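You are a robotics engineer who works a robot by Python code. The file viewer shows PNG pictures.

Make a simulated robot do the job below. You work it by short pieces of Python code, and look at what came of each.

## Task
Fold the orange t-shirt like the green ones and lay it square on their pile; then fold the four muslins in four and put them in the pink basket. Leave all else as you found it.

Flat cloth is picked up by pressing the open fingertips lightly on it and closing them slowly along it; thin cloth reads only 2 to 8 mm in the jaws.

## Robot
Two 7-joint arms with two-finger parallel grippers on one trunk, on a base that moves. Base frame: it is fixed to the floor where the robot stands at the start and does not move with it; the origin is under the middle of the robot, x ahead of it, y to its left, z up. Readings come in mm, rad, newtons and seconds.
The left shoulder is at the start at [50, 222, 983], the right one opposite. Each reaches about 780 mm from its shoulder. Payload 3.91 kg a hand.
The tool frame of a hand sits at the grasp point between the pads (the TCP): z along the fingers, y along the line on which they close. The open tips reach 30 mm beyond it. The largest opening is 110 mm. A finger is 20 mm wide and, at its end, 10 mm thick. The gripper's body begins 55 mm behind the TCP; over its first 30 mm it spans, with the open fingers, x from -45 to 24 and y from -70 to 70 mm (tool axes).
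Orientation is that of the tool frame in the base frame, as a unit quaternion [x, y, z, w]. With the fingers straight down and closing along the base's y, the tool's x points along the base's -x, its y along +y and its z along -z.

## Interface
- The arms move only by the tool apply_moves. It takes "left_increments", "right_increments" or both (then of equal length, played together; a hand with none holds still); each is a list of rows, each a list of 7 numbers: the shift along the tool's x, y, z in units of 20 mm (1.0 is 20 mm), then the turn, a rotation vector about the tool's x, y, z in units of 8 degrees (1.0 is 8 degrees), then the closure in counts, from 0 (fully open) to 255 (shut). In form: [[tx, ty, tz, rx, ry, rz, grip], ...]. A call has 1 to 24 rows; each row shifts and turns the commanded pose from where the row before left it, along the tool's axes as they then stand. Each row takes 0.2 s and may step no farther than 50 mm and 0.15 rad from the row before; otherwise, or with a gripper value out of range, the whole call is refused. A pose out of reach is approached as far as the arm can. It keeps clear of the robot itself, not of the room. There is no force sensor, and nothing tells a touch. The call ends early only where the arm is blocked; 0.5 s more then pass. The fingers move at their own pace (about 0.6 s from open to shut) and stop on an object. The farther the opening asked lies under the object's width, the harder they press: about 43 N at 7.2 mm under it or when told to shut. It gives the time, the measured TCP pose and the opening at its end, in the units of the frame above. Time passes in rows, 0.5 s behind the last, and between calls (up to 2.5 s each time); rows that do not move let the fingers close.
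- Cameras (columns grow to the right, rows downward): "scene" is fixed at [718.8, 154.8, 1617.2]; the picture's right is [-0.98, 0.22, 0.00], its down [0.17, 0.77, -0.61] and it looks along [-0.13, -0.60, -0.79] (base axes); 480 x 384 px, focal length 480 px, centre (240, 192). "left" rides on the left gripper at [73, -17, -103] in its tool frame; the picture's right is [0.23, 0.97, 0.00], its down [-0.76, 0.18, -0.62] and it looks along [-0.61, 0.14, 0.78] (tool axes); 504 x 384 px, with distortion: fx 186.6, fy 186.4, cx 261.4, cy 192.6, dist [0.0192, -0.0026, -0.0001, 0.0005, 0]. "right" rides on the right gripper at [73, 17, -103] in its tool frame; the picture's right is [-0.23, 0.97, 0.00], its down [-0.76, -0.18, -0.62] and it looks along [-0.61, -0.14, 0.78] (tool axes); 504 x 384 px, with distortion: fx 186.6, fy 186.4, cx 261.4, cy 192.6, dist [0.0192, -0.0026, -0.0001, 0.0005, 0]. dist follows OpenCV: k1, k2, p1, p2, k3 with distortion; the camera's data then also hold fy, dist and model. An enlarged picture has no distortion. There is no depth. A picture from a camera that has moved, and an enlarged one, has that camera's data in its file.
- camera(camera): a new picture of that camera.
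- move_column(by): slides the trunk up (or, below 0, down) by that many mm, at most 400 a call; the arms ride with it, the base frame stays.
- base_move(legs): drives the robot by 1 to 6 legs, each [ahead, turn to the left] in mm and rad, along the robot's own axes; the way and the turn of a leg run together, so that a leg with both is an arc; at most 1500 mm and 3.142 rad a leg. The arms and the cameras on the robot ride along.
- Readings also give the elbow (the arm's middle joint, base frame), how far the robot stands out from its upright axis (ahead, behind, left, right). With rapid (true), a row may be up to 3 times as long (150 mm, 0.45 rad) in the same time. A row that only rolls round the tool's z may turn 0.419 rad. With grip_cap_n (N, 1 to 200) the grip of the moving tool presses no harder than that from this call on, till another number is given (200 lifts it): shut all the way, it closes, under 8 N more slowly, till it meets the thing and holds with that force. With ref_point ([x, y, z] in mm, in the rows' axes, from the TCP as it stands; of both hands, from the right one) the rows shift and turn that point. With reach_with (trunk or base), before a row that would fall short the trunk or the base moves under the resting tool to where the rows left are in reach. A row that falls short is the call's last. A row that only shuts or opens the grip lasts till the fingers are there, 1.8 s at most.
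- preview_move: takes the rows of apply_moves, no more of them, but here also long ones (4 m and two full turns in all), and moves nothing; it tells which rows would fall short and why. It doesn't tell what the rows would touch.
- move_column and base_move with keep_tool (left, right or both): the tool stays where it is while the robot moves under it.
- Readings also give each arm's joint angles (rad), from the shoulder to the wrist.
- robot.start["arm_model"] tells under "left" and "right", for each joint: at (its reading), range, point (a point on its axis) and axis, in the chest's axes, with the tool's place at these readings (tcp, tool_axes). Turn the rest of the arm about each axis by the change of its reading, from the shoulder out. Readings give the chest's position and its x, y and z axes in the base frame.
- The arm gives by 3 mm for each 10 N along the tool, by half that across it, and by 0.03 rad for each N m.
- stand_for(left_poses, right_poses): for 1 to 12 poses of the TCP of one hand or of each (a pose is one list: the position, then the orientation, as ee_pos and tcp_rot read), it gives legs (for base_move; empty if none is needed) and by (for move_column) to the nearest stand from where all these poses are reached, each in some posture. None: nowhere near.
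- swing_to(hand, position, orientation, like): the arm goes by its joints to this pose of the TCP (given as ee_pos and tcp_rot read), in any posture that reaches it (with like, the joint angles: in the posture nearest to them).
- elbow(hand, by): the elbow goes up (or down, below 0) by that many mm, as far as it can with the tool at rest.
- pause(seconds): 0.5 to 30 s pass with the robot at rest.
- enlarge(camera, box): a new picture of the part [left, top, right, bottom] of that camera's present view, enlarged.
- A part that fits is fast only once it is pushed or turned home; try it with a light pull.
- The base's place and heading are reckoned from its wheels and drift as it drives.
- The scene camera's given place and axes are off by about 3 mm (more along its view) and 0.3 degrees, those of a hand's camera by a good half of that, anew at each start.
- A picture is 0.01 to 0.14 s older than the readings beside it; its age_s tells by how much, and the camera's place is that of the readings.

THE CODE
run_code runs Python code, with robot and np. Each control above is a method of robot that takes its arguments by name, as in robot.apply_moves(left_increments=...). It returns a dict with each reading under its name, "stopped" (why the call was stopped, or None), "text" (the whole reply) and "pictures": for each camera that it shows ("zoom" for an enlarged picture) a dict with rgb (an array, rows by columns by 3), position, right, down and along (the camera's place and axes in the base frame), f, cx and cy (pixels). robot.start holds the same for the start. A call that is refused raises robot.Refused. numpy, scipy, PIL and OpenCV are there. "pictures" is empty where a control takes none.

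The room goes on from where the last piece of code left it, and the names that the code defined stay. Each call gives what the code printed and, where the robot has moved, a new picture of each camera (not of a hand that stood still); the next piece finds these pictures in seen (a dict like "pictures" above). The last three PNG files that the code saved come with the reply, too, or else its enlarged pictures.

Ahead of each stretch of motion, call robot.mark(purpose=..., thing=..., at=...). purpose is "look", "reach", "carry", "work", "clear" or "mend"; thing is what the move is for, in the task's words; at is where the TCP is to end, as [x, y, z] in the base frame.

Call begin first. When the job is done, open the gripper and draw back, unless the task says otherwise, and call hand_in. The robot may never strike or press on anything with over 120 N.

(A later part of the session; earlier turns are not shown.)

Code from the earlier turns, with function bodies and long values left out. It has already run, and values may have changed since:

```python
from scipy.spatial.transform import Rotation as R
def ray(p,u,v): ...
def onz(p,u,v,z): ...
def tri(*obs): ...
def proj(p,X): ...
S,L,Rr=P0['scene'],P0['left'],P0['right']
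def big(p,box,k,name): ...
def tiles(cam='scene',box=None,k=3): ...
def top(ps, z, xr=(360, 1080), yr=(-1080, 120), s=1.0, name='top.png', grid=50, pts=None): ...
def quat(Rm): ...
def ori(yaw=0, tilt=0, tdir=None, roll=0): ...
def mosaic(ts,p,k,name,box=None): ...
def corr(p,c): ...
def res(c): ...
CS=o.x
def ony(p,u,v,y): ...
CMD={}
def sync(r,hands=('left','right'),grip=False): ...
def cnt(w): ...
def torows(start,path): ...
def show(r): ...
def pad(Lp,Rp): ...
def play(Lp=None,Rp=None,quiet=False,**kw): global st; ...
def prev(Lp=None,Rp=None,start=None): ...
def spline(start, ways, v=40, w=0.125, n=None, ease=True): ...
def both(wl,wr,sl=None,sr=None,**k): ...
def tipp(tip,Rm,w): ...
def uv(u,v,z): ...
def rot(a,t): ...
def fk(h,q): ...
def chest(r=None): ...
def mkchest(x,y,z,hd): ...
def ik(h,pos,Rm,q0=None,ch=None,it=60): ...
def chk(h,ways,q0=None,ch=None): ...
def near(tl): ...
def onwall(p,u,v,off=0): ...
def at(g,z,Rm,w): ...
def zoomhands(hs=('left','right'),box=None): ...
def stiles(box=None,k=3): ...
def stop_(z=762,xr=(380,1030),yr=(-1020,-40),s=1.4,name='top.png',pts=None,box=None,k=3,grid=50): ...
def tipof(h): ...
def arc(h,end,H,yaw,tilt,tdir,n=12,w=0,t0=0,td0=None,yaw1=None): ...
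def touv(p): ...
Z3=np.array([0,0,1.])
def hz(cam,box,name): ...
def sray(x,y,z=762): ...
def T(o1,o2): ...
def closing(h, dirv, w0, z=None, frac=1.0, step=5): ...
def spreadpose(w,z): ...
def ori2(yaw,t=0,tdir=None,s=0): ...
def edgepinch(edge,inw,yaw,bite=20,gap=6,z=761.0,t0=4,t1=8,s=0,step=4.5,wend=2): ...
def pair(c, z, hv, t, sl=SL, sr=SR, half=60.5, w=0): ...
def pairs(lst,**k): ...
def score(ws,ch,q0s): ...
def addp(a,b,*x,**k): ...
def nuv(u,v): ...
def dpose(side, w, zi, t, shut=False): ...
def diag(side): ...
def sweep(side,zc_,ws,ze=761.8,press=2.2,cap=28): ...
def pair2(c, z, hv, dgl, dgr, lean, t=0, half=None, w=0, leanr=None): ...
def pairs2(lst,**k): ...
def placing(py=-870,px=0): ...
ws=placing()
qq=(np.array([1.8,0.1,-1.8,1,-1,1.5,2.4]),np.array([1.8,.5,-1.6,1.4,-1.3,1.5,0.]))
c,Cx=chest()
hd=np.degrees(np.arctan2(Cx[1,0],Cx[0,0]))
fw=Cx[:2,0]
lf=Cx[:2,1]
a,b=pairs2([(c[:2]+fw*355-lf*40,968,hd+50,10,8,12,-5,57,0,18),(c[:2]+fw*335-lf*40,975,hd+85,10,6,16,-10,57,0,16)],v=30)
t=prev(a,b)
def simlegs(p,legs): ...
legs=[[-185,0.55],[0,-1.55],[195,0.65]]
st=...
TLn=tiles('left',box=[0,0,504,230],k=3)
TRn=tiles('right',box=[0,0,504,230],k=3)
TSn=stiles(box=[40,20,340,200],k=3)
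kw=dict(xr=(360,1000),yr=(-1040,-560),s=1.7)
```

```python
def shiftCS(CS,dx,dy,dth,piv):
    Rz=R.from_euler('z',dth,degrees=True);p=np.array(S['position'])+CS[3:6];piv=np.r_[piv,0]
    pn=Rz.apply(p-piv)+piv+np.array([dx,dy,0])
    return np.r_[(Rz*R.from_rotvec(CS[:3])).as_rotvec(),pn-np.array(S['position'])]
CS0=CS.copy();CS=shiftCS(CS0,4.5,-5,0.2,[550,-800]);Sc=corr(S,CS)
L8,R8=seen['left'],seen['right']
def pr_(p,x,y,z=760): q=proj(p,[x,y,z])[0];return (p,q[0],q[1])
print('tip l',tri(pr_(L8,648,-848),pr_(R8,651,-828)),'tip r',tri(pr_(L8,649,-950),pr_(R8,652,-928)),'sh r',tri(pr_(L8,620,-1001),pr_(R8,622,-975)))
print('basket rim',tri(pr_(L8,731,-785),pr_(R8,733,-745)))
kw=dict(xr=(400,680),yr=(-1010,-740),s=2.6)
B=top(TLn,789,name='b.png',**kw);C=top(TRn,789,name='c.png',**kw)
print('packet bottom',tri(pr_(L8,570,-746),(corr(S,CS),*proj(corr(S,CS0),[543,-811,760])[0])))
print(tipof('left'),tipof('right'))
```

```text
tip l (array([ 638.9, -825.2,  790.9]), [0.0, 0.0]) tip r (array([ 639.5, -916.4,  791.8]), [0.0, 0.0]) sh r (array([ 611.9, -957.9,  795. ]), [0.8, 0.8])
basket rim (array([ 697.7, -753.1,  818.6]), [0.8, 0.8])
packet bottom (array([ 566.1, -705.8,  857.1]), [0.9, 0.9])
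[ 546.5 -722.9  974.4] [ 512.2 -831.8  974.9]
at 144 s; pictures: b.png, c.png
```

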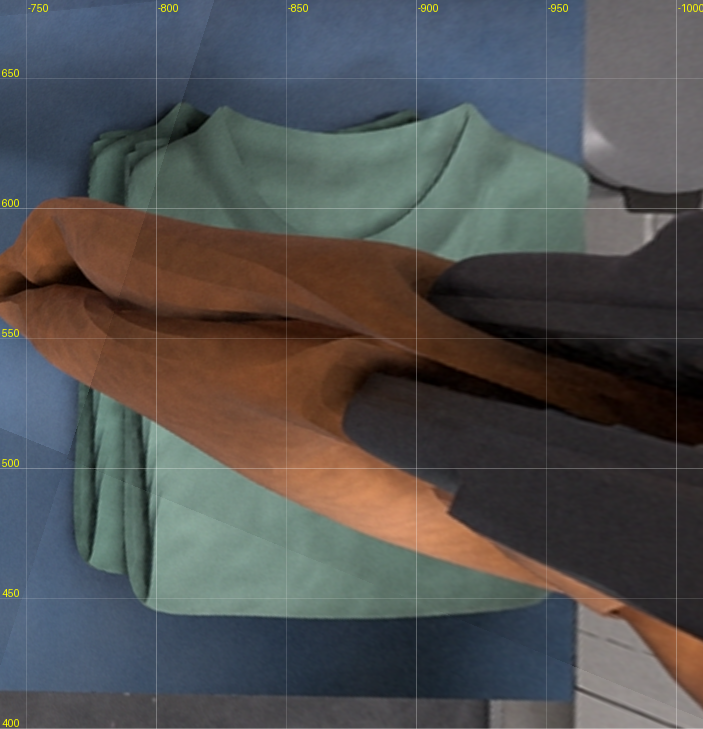

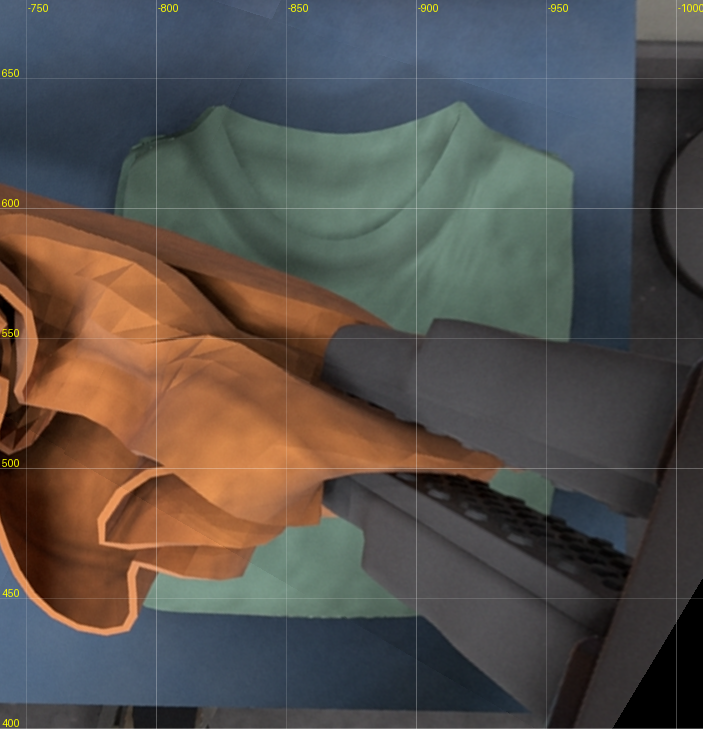

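```python
PY=-872
w1=[((500,-835),955,84,12,4,16,-2,57,0,16),((468,PY),922,90,12,0,16,8,57,0,16)]
w2=[((490,PY),905,90,6,-8,16,12,57,0,16),((530,PY),872,90,-4,-20,17,15,57,0,17),((562,PY),830,90,-12,-32,18,17,56,0,18),((571,PY),808,90,-15,-38,18,18,56,0,18)]
a,b=pairs2(w1,v=25);c,d=pairs2(w2,sl=a[-1],sr=b[-1],v=16)
print(len(a),len(c));t=prev(a+c,b+d);print(t)
```

```text
7 12
every row is in reach
at 144 s; pictures: scene
```

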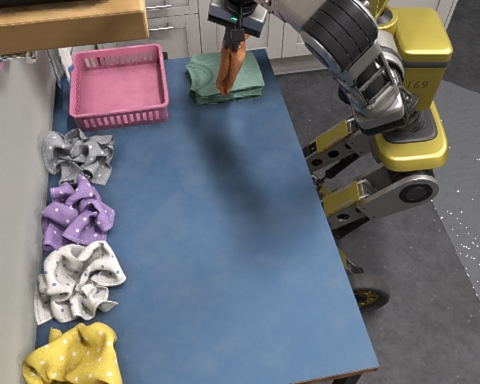

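```python
robot.mark(purpose='carry',thing='folded orange t-shirt onto the green pile',at=[571,PY,838])
play(a,b);zoomhands(box=[130,20,430,248]);zs=corr(hz('scene',[180,10,300,106],'b.png'),CS)
```

```text
left [ 472.1 -807.1  950.4] err [-0.  -0.3 -0.1] ang 0.1 w 7.6 q [2.56, 0.1, -2.01, 1.87, -0.43, 0.9, 2.8] elb [477.0, -484.0, 1229.0]
right [ 471.2 -936.8  950. ] err [-0.9  0.4 -0.5] ang 0.2 w 6.7 q [1.73, 1.08, -1.22, 2.06, -0.96, 1.83, -0.63] elb [308.0, -1174.0, 1016.0]
t 145.4 chest [210.8, -665.9, 984.3] stopped None
at 146 s; pictures: scene, right, left, hands.png, b.png
```

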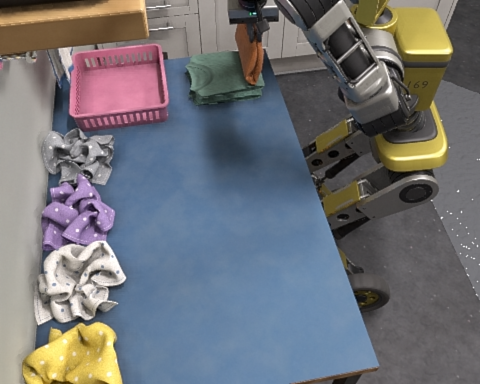

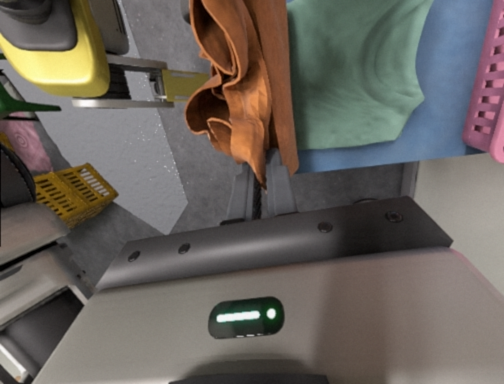

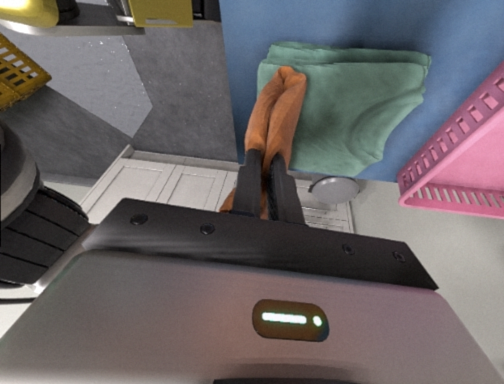

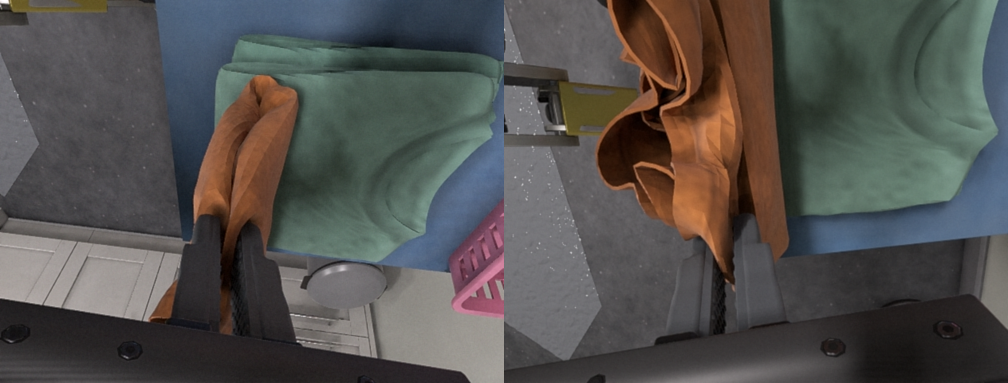

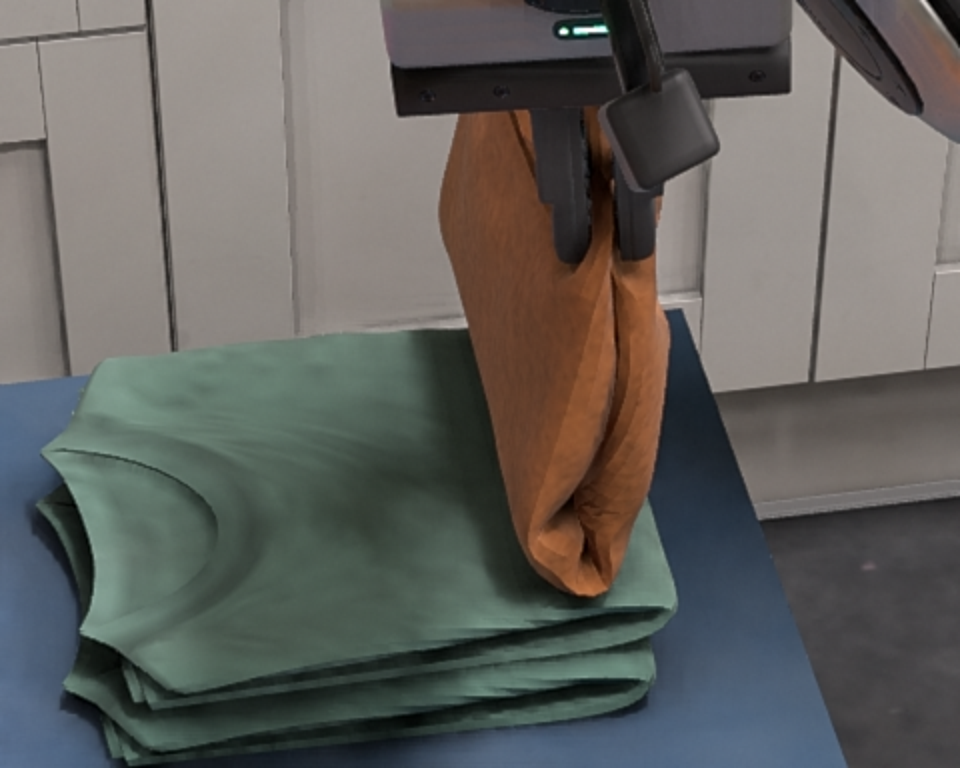

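```python
w2=[((452,PY),918,90,12,0,16,10,57,0,16),((458,PY),908,90,11,-2,16,12,57,0,16),((490,PY),897,90,6,-10,16,14,57,0,16),((528,PY),868,90,-4,-22,17,16,57,0,17),((558,PY),830,90,-12,-33,18,17,56,0,18),((569,PY),809,90,-15,-40,18,18,56,0,18)]
c,d=pairs2(w2,v=15);t=prev(c,d);print(len(c),t)
if 'short' not in t:
    play(c,d);zoomhands(box=[100,20,430,271]);zs=corr(hz('scene',[170,10,290,106],'b.png'),CS)
```

```text
14 every row is in reach
left [ 576.6 -807.3  839.1] err [-1.5 -0.4  3. ] ang 0.5 w 8.0 q [2.18, 0.08, -2.27, 1.59, -0.35, 0.88, 2.84] elb [555.0, -506.0, 1143.0]
right [ 576.9 -936.9  836.9] err [-1.2  0.2  0.8] ang 0.2 w 6.8 q [1.57, 0.8, -1.49, 1.6, -1.13, 1.73, -0.24] elb [385.0, -1137.0, 985.0]
t 149.2 chest [210.2, -665.7, 983.7] stopped None
at 149 s; pictures: scene, right, left, hands.png, b.png
```

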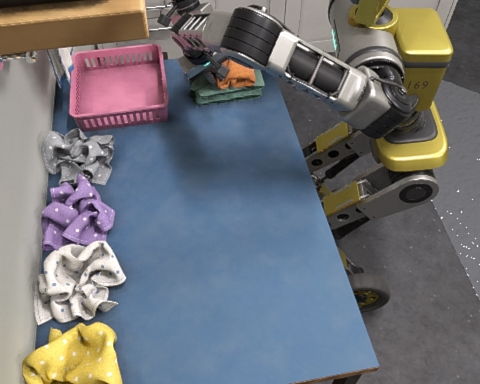

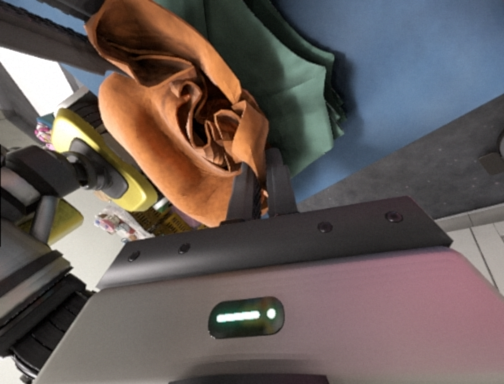

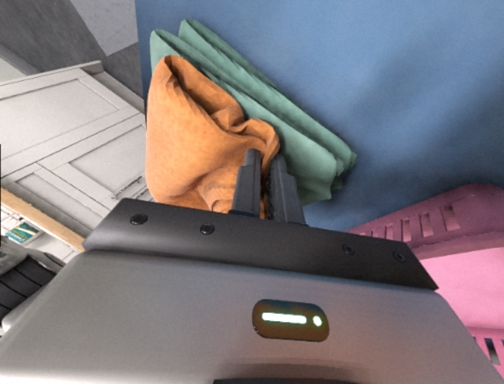

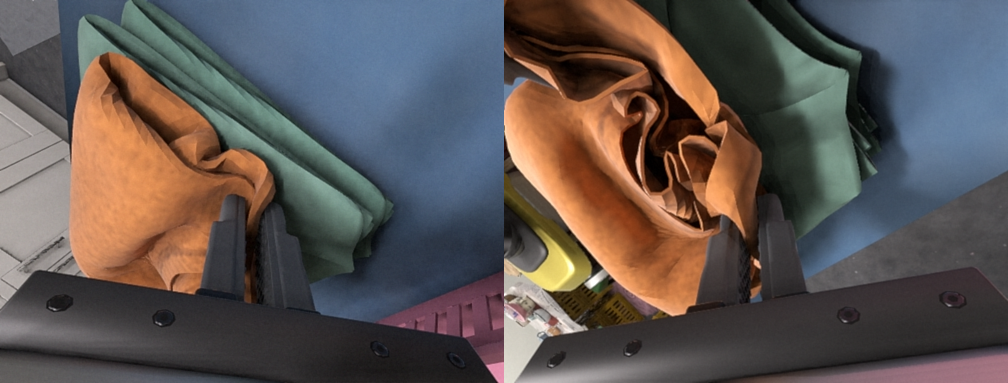

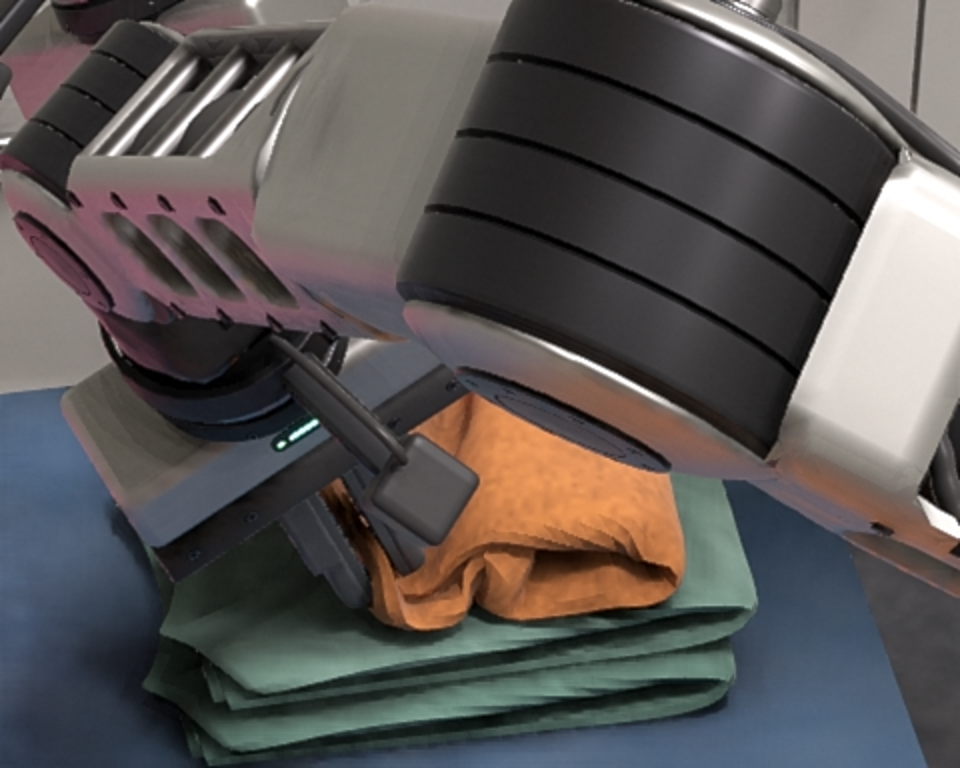

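```python
L9,R9=seen['left'],seen['right']
print('fold corner',tri((zs,680/2,572/2),(L9,166,56)),'green corner',tri((zs,755/2,605/2),(L9,153,31)))
print('bulge',tri((zs,415/2,628/2),(L9,268,124)))
print(tipof('left'),tipof('right'))
za=hz('left',[120,20,340,188],'a.png');zc=hz('right',[70,0,370,228],'c.png')
```

```text
fold corner (array([ 474.9, -791.8,  811.5]), [1.3, 1.3]) green corner (array([ 448.5, -793.9,  792.6]), [0.5, 0.5])
bulge (array([ 559.1, -787.1,  809.2]), [2.8, 2.8])
[ 569. -816.  809.] [ 569. -928.  809.]
at 149 s; pictures: a.png, c.png
```

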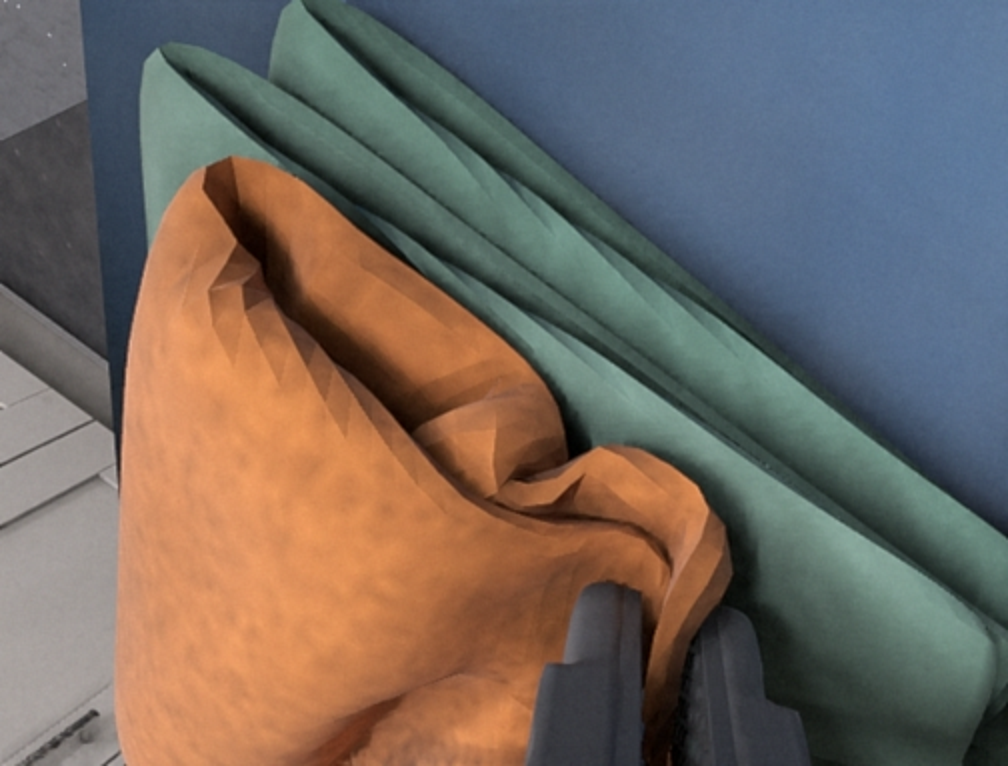

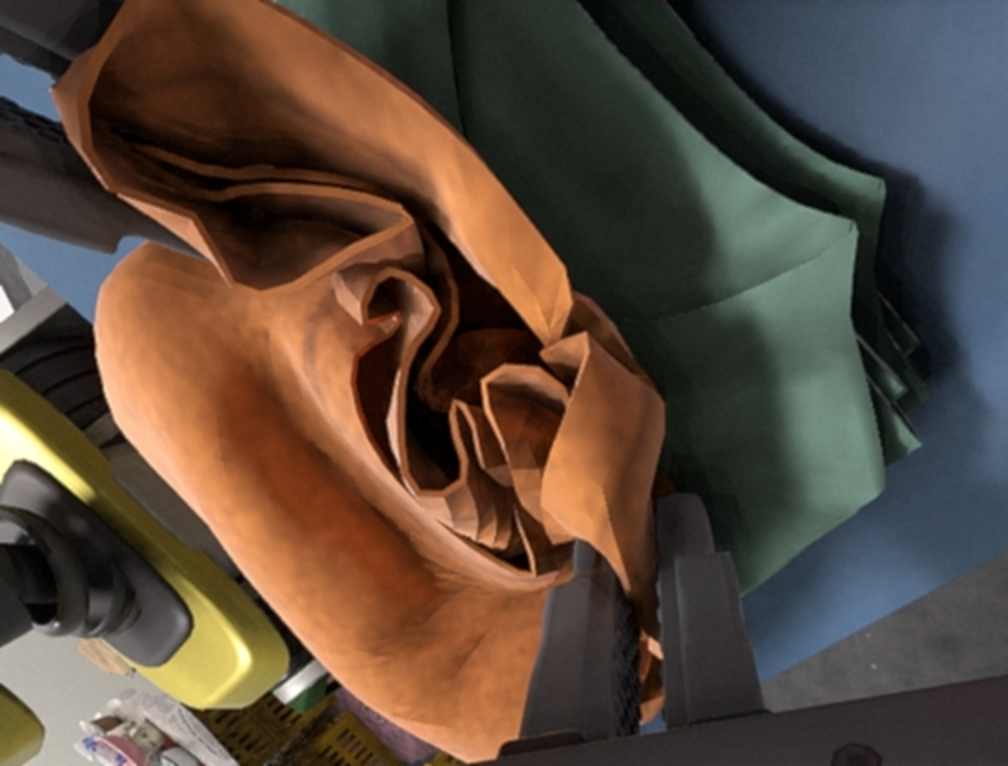

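```python
def pair3(c,z,dgl,dgr,tl_,tr_,half=56,w=0,hv=90,tdl=None,tdr=None):
    # dg<0: corners point outward and to the neck side; tilt lies along the closing line
    d=np.array([np.cos(np.radians(hv)),np.sin(np.radians(hv))]);c=np.array(c,float);out=[]
    for side,dg,t,td in((1,dgl,tl_,tdl),(-1,dgr,tr_,tdr)):
        out.append(at(c+side*d*half,z,ori(hv+side*(180-dg),t,hv+90-side*(dg if td is None else td)),w))
    return out
qs=(st['left_joint angles'],st['right_joint angles'])
for hd in (-12.5,0,10):
  for dg,t in((-25,35),(-35,40),(-45,40),(-50,30)):
    w=pair3((575,PY),815,dg,-50,t,40,tdl=-50)
    q,e,a_,el=ik('left',w[0][0],w[0][1],qs[0],mkchest(210,-666,984,hd));q2,e2,a2,el2=ik('right',w[1][0],w[1][1],qs[1],mkchest(210,-666,984,hd))
    print(hd,dg,t,'%.0f %.0f'%(e,a_),np.round(q,2).tolist(),np.round(el),'| %.0f'%e2,np.round(q2,2).tolist())
for dg,t in((-25,35),(-35,40),(-45,40)):
    w=pair3((575,PY),815,dg,-50,t,40,tdl=-50);a,b=both([w[0]],[w[1]]);print(dg,t,prev(a,b))
```

```text
-12.5 -25 35 0 0 [2.16, 0.15, -2.32, 1.61, -0.16, 0.81, 2.79] [ 561. -487. 1137.] | 0 [1.64, 0.76, -1.68, 1.38, -0.84, 1.72, -0.27]
-12.5 -35 40 0 0 [2.14, 0.16, -2.36, 1.6, -0.03, 0.81, 2.83] [ 565. -482. 1132.] | 0 [1.64, 0.76, -1.68, 1.38, -0.84, 1.72, -0.27]
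-12.5 -45 40 0 0 [2.19, 0.11, -2.44, 1.6, 0.12, 0.82, 2.9] [ 556. -495. 1144.] | 0 [1.64, 0.76, -1.68, 1.38, -0.84, 1.72, -0.27]
-12.5 -50 30 0 0 [2.34, -0.07, -2.55, 1.61, 0.21, 0.82, 2.99] [ 519. -539. 1179.] | 0 [1.64, 0.76, -1.68, 1.38, -0.84, 1.72, -0.27]
0 -25 35 0 0 [2.04, -0.09, -2.18, 1.35, -0.22, 0.97, 2.78] [ 528. -486. 1107.] | 0 [1.58, 1.14, -1.59, 1.62, -0.88, 1.71, -0.17]
0 -35 40 0 0 [2.03, -0.08, -2.22, 1.34, -0.08, 0.97, 2.84] [ 530. -483. 1104.] | 0 [1.58, 1.14, -1.59, 1.62, -0.88, 1.71, -0.17]
0 -45 40 0 0 [2.08, -0.12, -2.3, 1.34, 0.04, 0.97, 2.93] [ 523. -494. 1115.] | 0 [1.58, 1.14, -1.59, 1.62, -0.88, 1.71, -0.17]
0 -50 30 0 0 [2.26, -0.28, -2.45, 1.35, 0.19, 0.96, 2.99] [ 488. -539. 1151.] | 0 [1.58, 1.14, -1.59, 1.62, -0.88, 1.71, -0.17]
10 -25 35 0 0 [1.91, -0.27, -2.02, 1.11, -0.37, 1.13, 2.81] [ 502. -487. 1071.] | 0 [1.5, 1.45, -1.49, 1.77, -0.89, 1.71, -0.15]
10 -35 40 0 0 [1.91, -0.26, -2.08, 1.1, -0.23, 1.12, 2.88] [ 503. -485. 1068.] | 0 [1.5, 1.45, -1.49, 1.77, -0.89, 1.71, -0.15]
10 -45 40 0 0 [1.96, -0.29, -2.16, 1.1, -0.11, 1.11, 2.99] [ 498. -493. 1079.] | 0 [1.5, 1.45, -1.49, 1.77, -0.89, 1.71, -0.15]
10 -50 30 22 2 [2.17, -0.39, -2.35, 1.13, 0.11, 1.08, 2.99] [ 469. -523. 1126.] | 0 [1.5, 1.45, -1.49, 1.77, -0.89, 1.71, -0.15]
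-25 35 every row is in reach
-35 40 every row is in reach
-45 40 every row is in reach
at 149 s; pictures: scene
```

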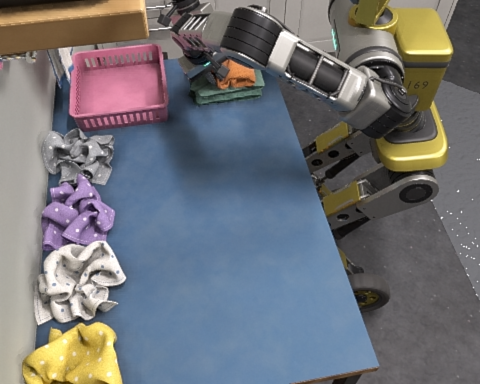

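```python
def pairs3(lst,**k):
    ws=[pair3(*x[:7],tdl=x[7],tdr=x[8]) for x in lst];return both([w[0] for w in ws],[w[1] for w in ws],**k)
w1=[((566,PY),838,-20,-40,30,30,57,-50,-50),((535,PY),890,-18,-32,34,32,58,-50,-50),((490,PY),935,-15,-28,36,33,58,-52,-52),((458,PY),925,-15,-28,36,33,58,-52,-52)]
w2=[((462,PY),908,-16,-29,36,33,58,-52,-52),((500,PY),884,-24,-36,38,36,58,-50,-50),((540,PY),848,-34,-44,40,39,58,-50,-50),((568,PY),818,-43,-50,42,42,58,-50,-50)]
a,b=pairs3(w1,v=22);c,d=pairs3(w2,sl=a[-1],sr=b[-1],v=15)
t=prev(a+c,b+d);print(len(a),len(c),t)
if 'short' not in t:
    robot.mark(purpose='mend',thing='folded orange t-shirt, lay it again on the pile',at=[568,PY,840])
    play(a,b);zoomhands(box=[100,10,430,261]);zs=corr(hz('scene',[190,10,310,106],'b.png'),CS)
```

```text
10 12 every row is in reach
left [ 468.7 -799.9  948.9] err [-0.2  0.2 -0.4] ang 0.4 w 7.6 q [2.54, 0.22, -2.15, 1.96, -0.03, 0.74, 2.85] elb [490.0, -452.0, 1220.0]
right [ 467.7 -942.3  949.7] err [-0.4  0.6 -0.5] ang 0.3 w 6.7 q [1.72, 1.09, -1.32, 1.93, -0.77, 1.84, -0.23] elb [305.0, -1175.0, 1012.0]
t 151.7 chest [210.9, -665.9, 984.3] stopped None
at 152 s; pictures: scene, right, left, hands.png, b.png
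```

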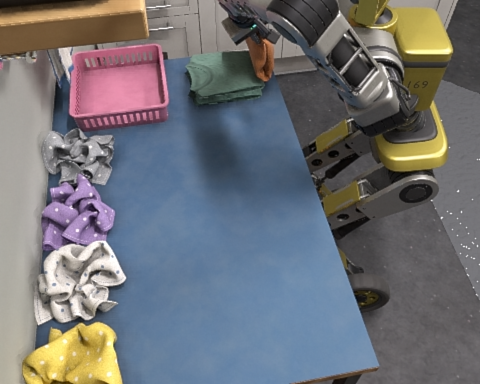

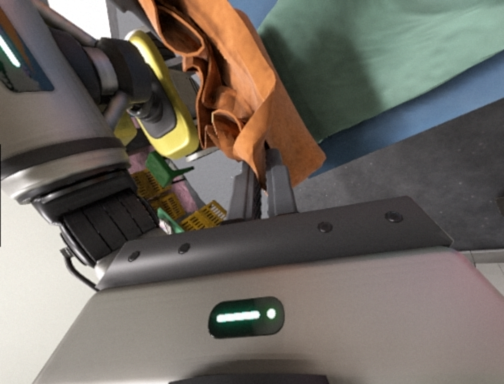

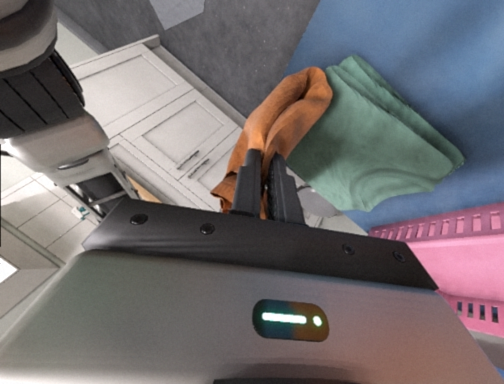

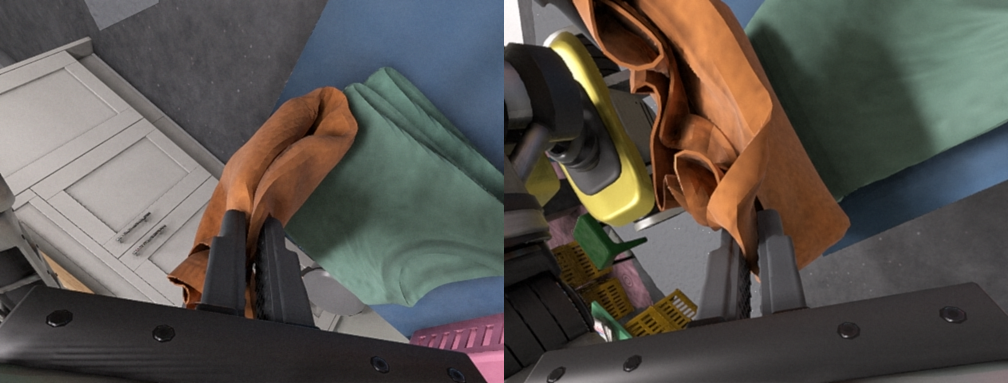

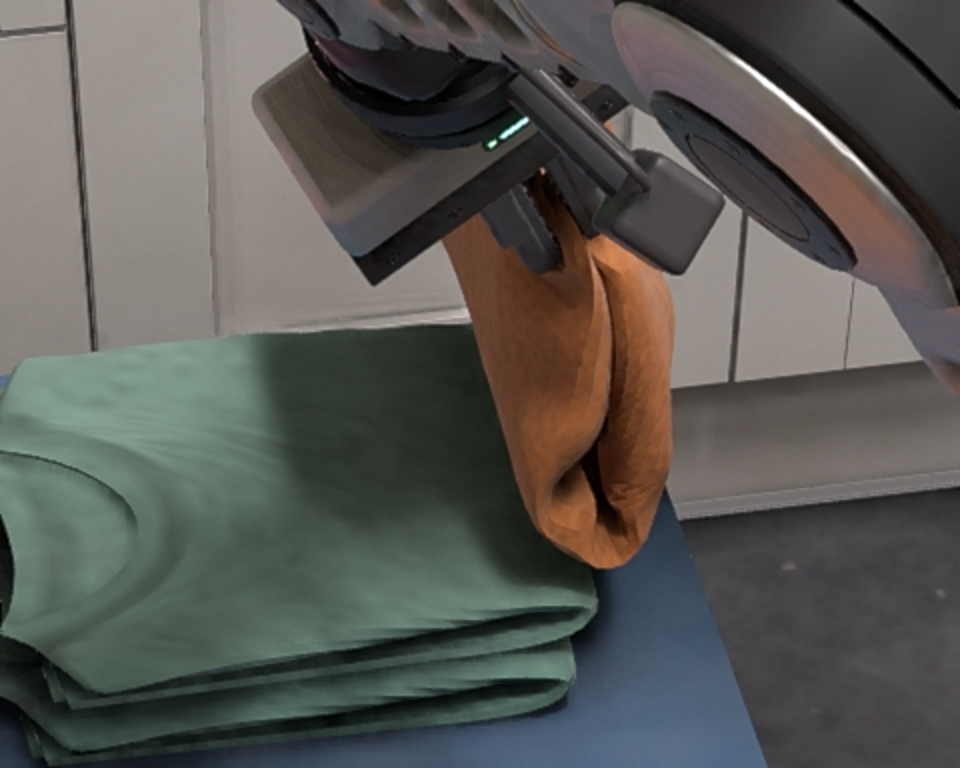

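```python
w2=[((444,PY),912,-15,-28,36,33,58,-52,-52),((452,PY),895,-16,-29,36,33,58,-52,-52),((490,PY),874,-24,-36,38,36,58,-50,-50),((532,PY),846,-34,-44,40,39,58,-50,-50),((566,PY),820,-43,-50,42,42,58,-50,-50)]
c,d=pairs3(w2,v=15);t=prev(c,d);print(len(c),t)
if 'short' not in t:
    play(c,d);zoomhands(box=[100,0,460,274]);zs=corr(hz('scene',[170,10,290,106],'b.png'),CS)
```

```text
13 every row is in reach
left [ 577.9 -799.4  842. ] err [-1.  -0.8 -0.3] ang 0.4 w 7.6 q [2.19, 0.15, -2.41, 1.65, 0.12, 0.79, 2.85] elb [559.0, -484.0, 1143.0]
right [ 578.6 -944.8  842. ] err [-0.3  0.6 -0.3] ang 0.4 w 6.7 q [1.51, 0.79, -1.48, 1.41, -0.91, 1.8, -0.2] elb [387.0, -1134.0, 973.0]
t 155.5 chest [210.8, -665.8, 984.3] stopped None
at 155 s; pictures: scene, right, left, hands.png, b.png
```

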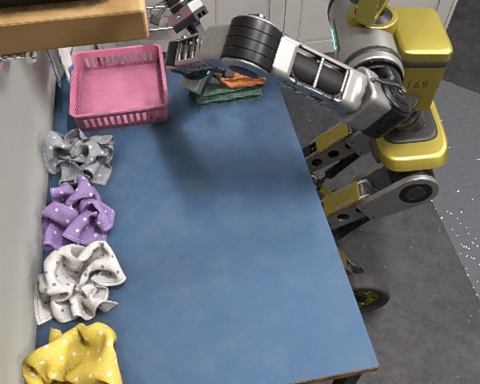

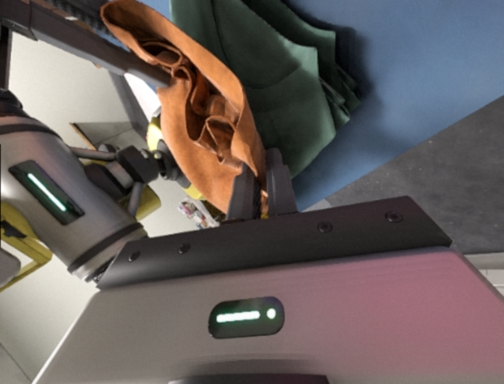

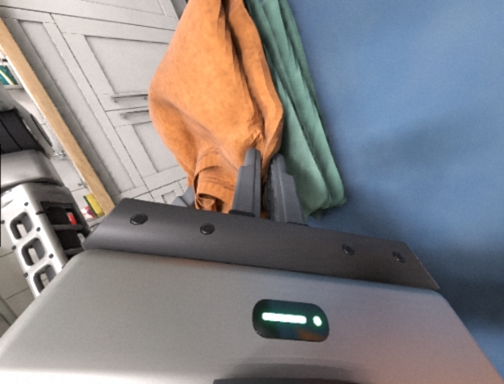

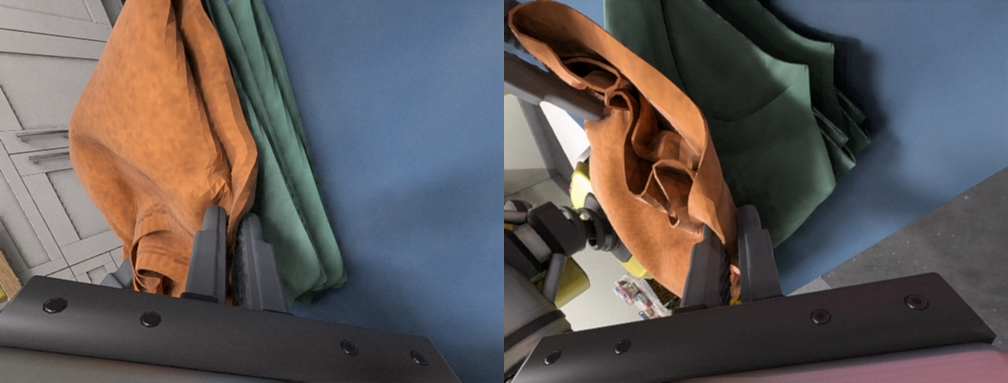

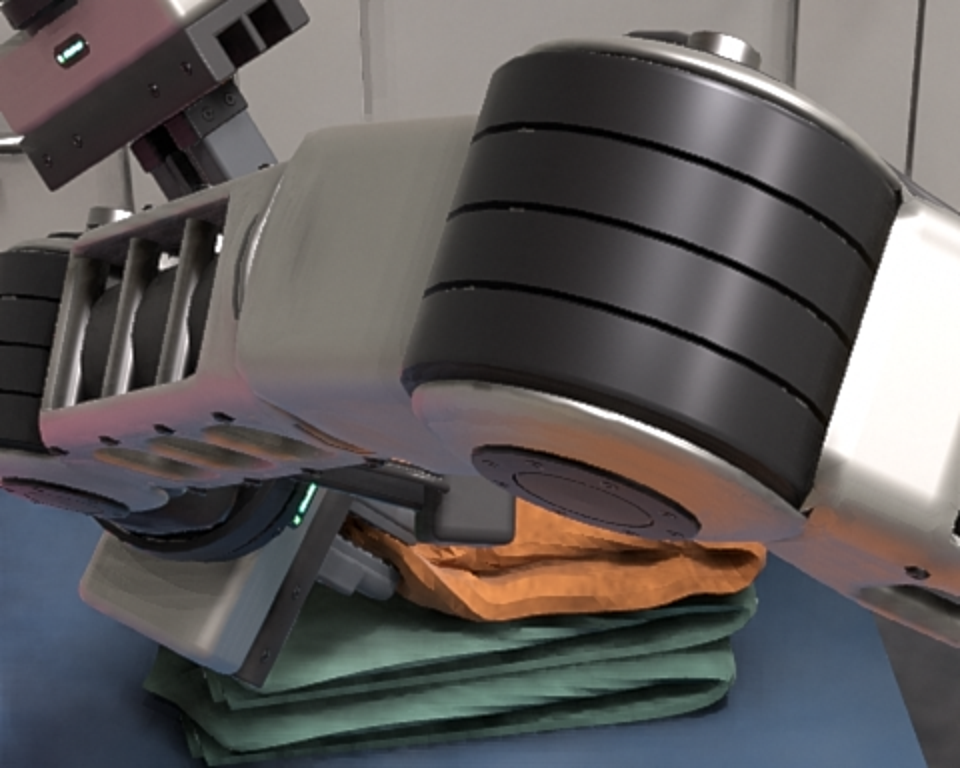

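```python
def release(h,out,drop=10,w0=7,w1=28,back=70,rise=35):
    p,Rm,_=CMD[h];t=tipof(h)-Z3*drop;y=Rm[:,1]*np.sign(Rm[2,1]);o=np.r_[out,0]
    P=[tipp(t+Z3*drop/2+o*1,Rm,0),tipp(t+o*3,Rm,0)];t=t+o*3
    for w in (w0+6,w0+13,w1): P.append(tipp(t+y*(w-w0)/2,Rm,w))
    t=t+y*(w1-w0)/2
    for f in (0.1,0.28,0.5,0.75,1.0): P.append(tipp(t+o*back*f+Z3*rise*f**1.4,Rm,w1))
    return P
a=release('left',[0.64,0.77]);b=release('right',[0.64,-0.77],w0=6.7)
tl=a[-1][0]+30*a[-1][1][:,2];tr=b[-1][0]+30*b[-1][1][:,2]
c,d=both([tipp(tl+[5,40,55],ori(290,28,225),30),tipp([620,-640,915],ori(250,10,225),30)],[tipp(tr+[0,-15,50],ori(-130,28,140),30),tipp([590,-975,930],ori(-120,10,140),30)],a[-1],b[-1])
t=prev(a+c,b+d);print(len(a),len(c),t)
if 'short' not in t:
    robot.mark(purpose='clear',thing='folded orange t-shirt',at=c[-1][0].tolist())
    play(a+c,b+d);zs=corr(hz('scene',[170,25,290,121],'b.png'),CS);zc=hz('right',[80,0,380,228],'c.png')
```

```text
10 11 every row is in reach
left [ 623.4 -636.6  943.9] err [-0.3 -0.3 -0.6] ang 0.2 w 29.1 q [2.44, 0.55, -2.22, 1.78, -0.71, 1.31, 2.31] elb [512.0, -361.0, 1178.0]
right [ 594.3 -978.3  959.8] err [0.3 0.  0.3] ang 0.3 w 29.7 q [2.1, 0.76, -1.8, 1.52, -1.04, 1.79, -0.49] elb [365.0, -1124.0, 1094.0]
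t 160.1 chest [210.8, -666.1, 984.0] stopped None
at 160 s; pictures: scene, right, left, b.png, c.png
```

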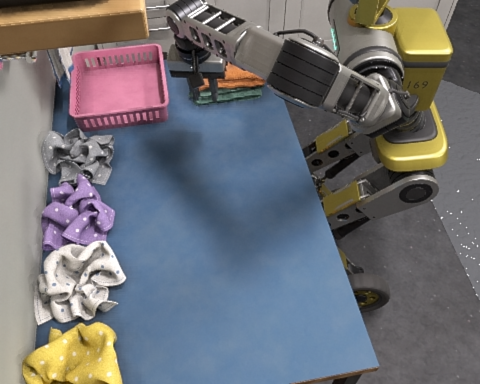

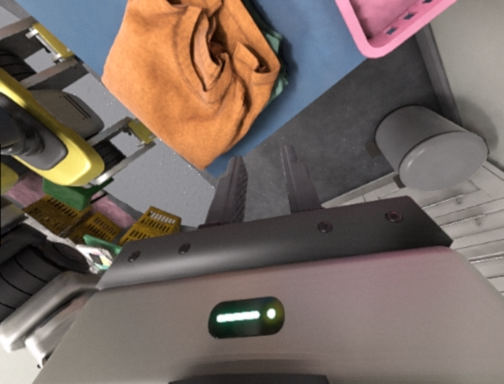

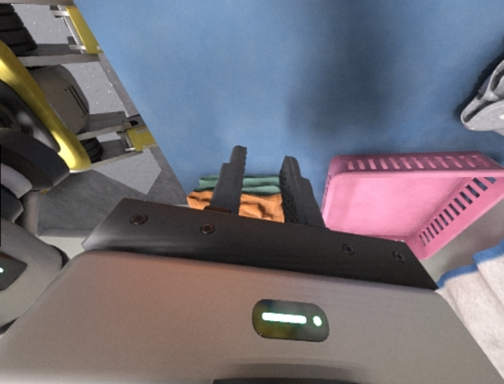

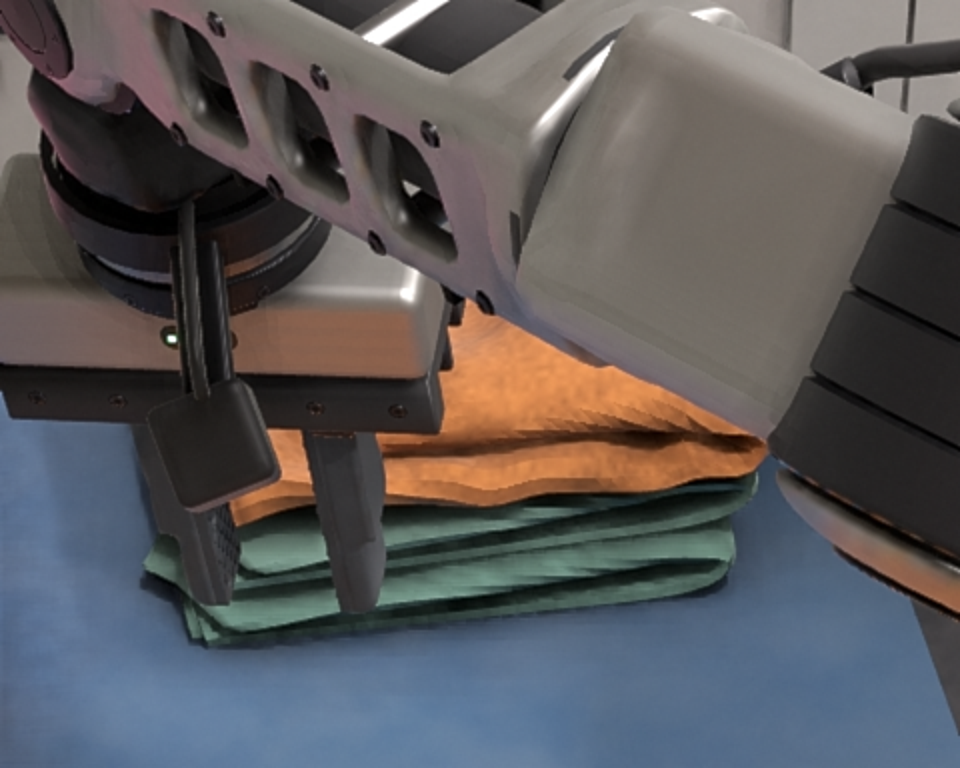

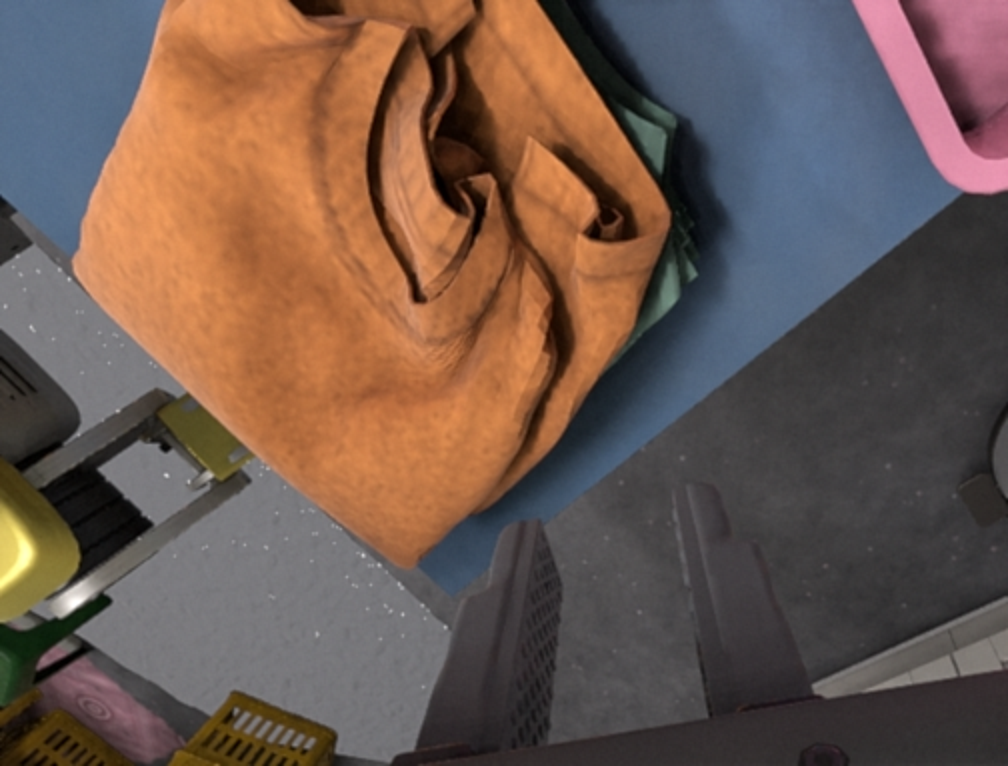

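```python
R10=seen['right']
zc=hz('right',[160,0,300,107],'c.png')
_=top(tiles('right',box=[90,0,330,180],k=3),815,xr=(400,680),yr=(-1010,-740),s=3,name='b.png')
print(R10['position'])
```

```text
[ 659.4 -935.4 1061.2]
at 160 s; pictures: c.png, b.png
```

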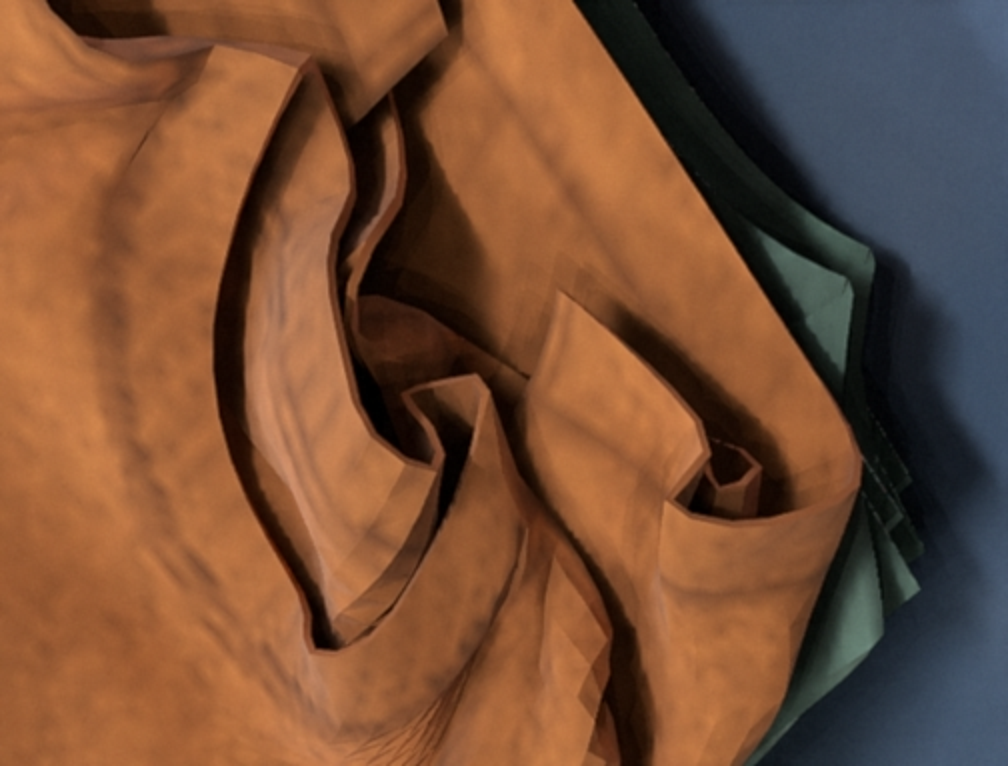

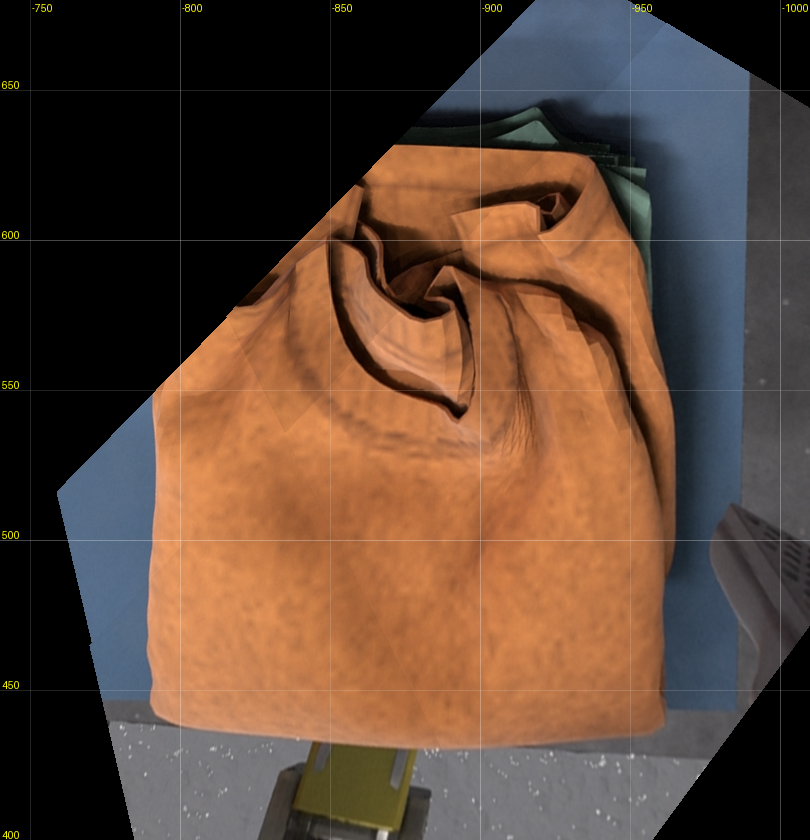

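```python
a,b=both([tipp([612,-720,920],ori(215,18,260),22),tipp([602,-795,895],ori(180,25,270),22)],[tipp([596,-955,905],ori(-172,14,90),22)])
t=prev(a,b);print(len(a),t)
if 'short' not in t:
    robot.mark(purpose='mend',thing='folded orange t-shirt, collar',at=b[-1][0].tolist())
    play(a,b)
    L11,R11=seen['left'],seen['right']
```

```text
12 every row is in reach
left [ 601.3 -782.6  921.5] err [-0.7 -0.3 -0.7] ang 0.2 w 22.3 q [2.16, 0.39, -1.9, 1.8, -1.01, 0.95, 1.47] elb [561.0, -419.0, 1135.0]
right [ 595.5 -962.   934. ] err [-0.5  0.3 -0.1] ang 0.3 w 22.8 q [2.13, 0.86, -1.9, 1.67, -1.0, 1.52, 0.41] elb [341.0, -1141.0, 1089.0]
t 162.9 chest [210.9, -665.9, 983.6] stopped None
at 163 s; pictures: scene, right, left
```

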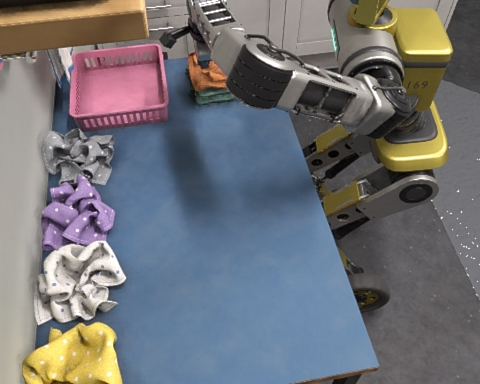

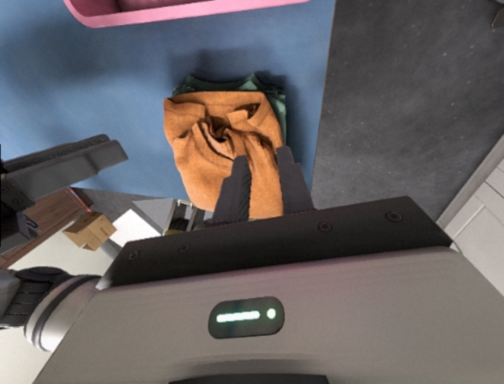

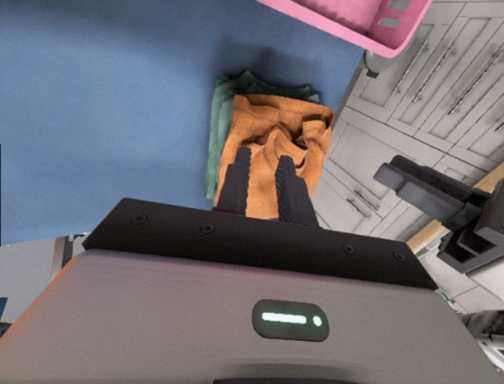

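```python
za=hz('left',[220,85,340,176],'a.png');zc=hz('right',[158,80,288,179],'c.png');zs=corr(hz('scene',[178,45,258,109],'b.png'),CS)
```

```text
at 163 s; pictures: a.png, c.png, b.png
```

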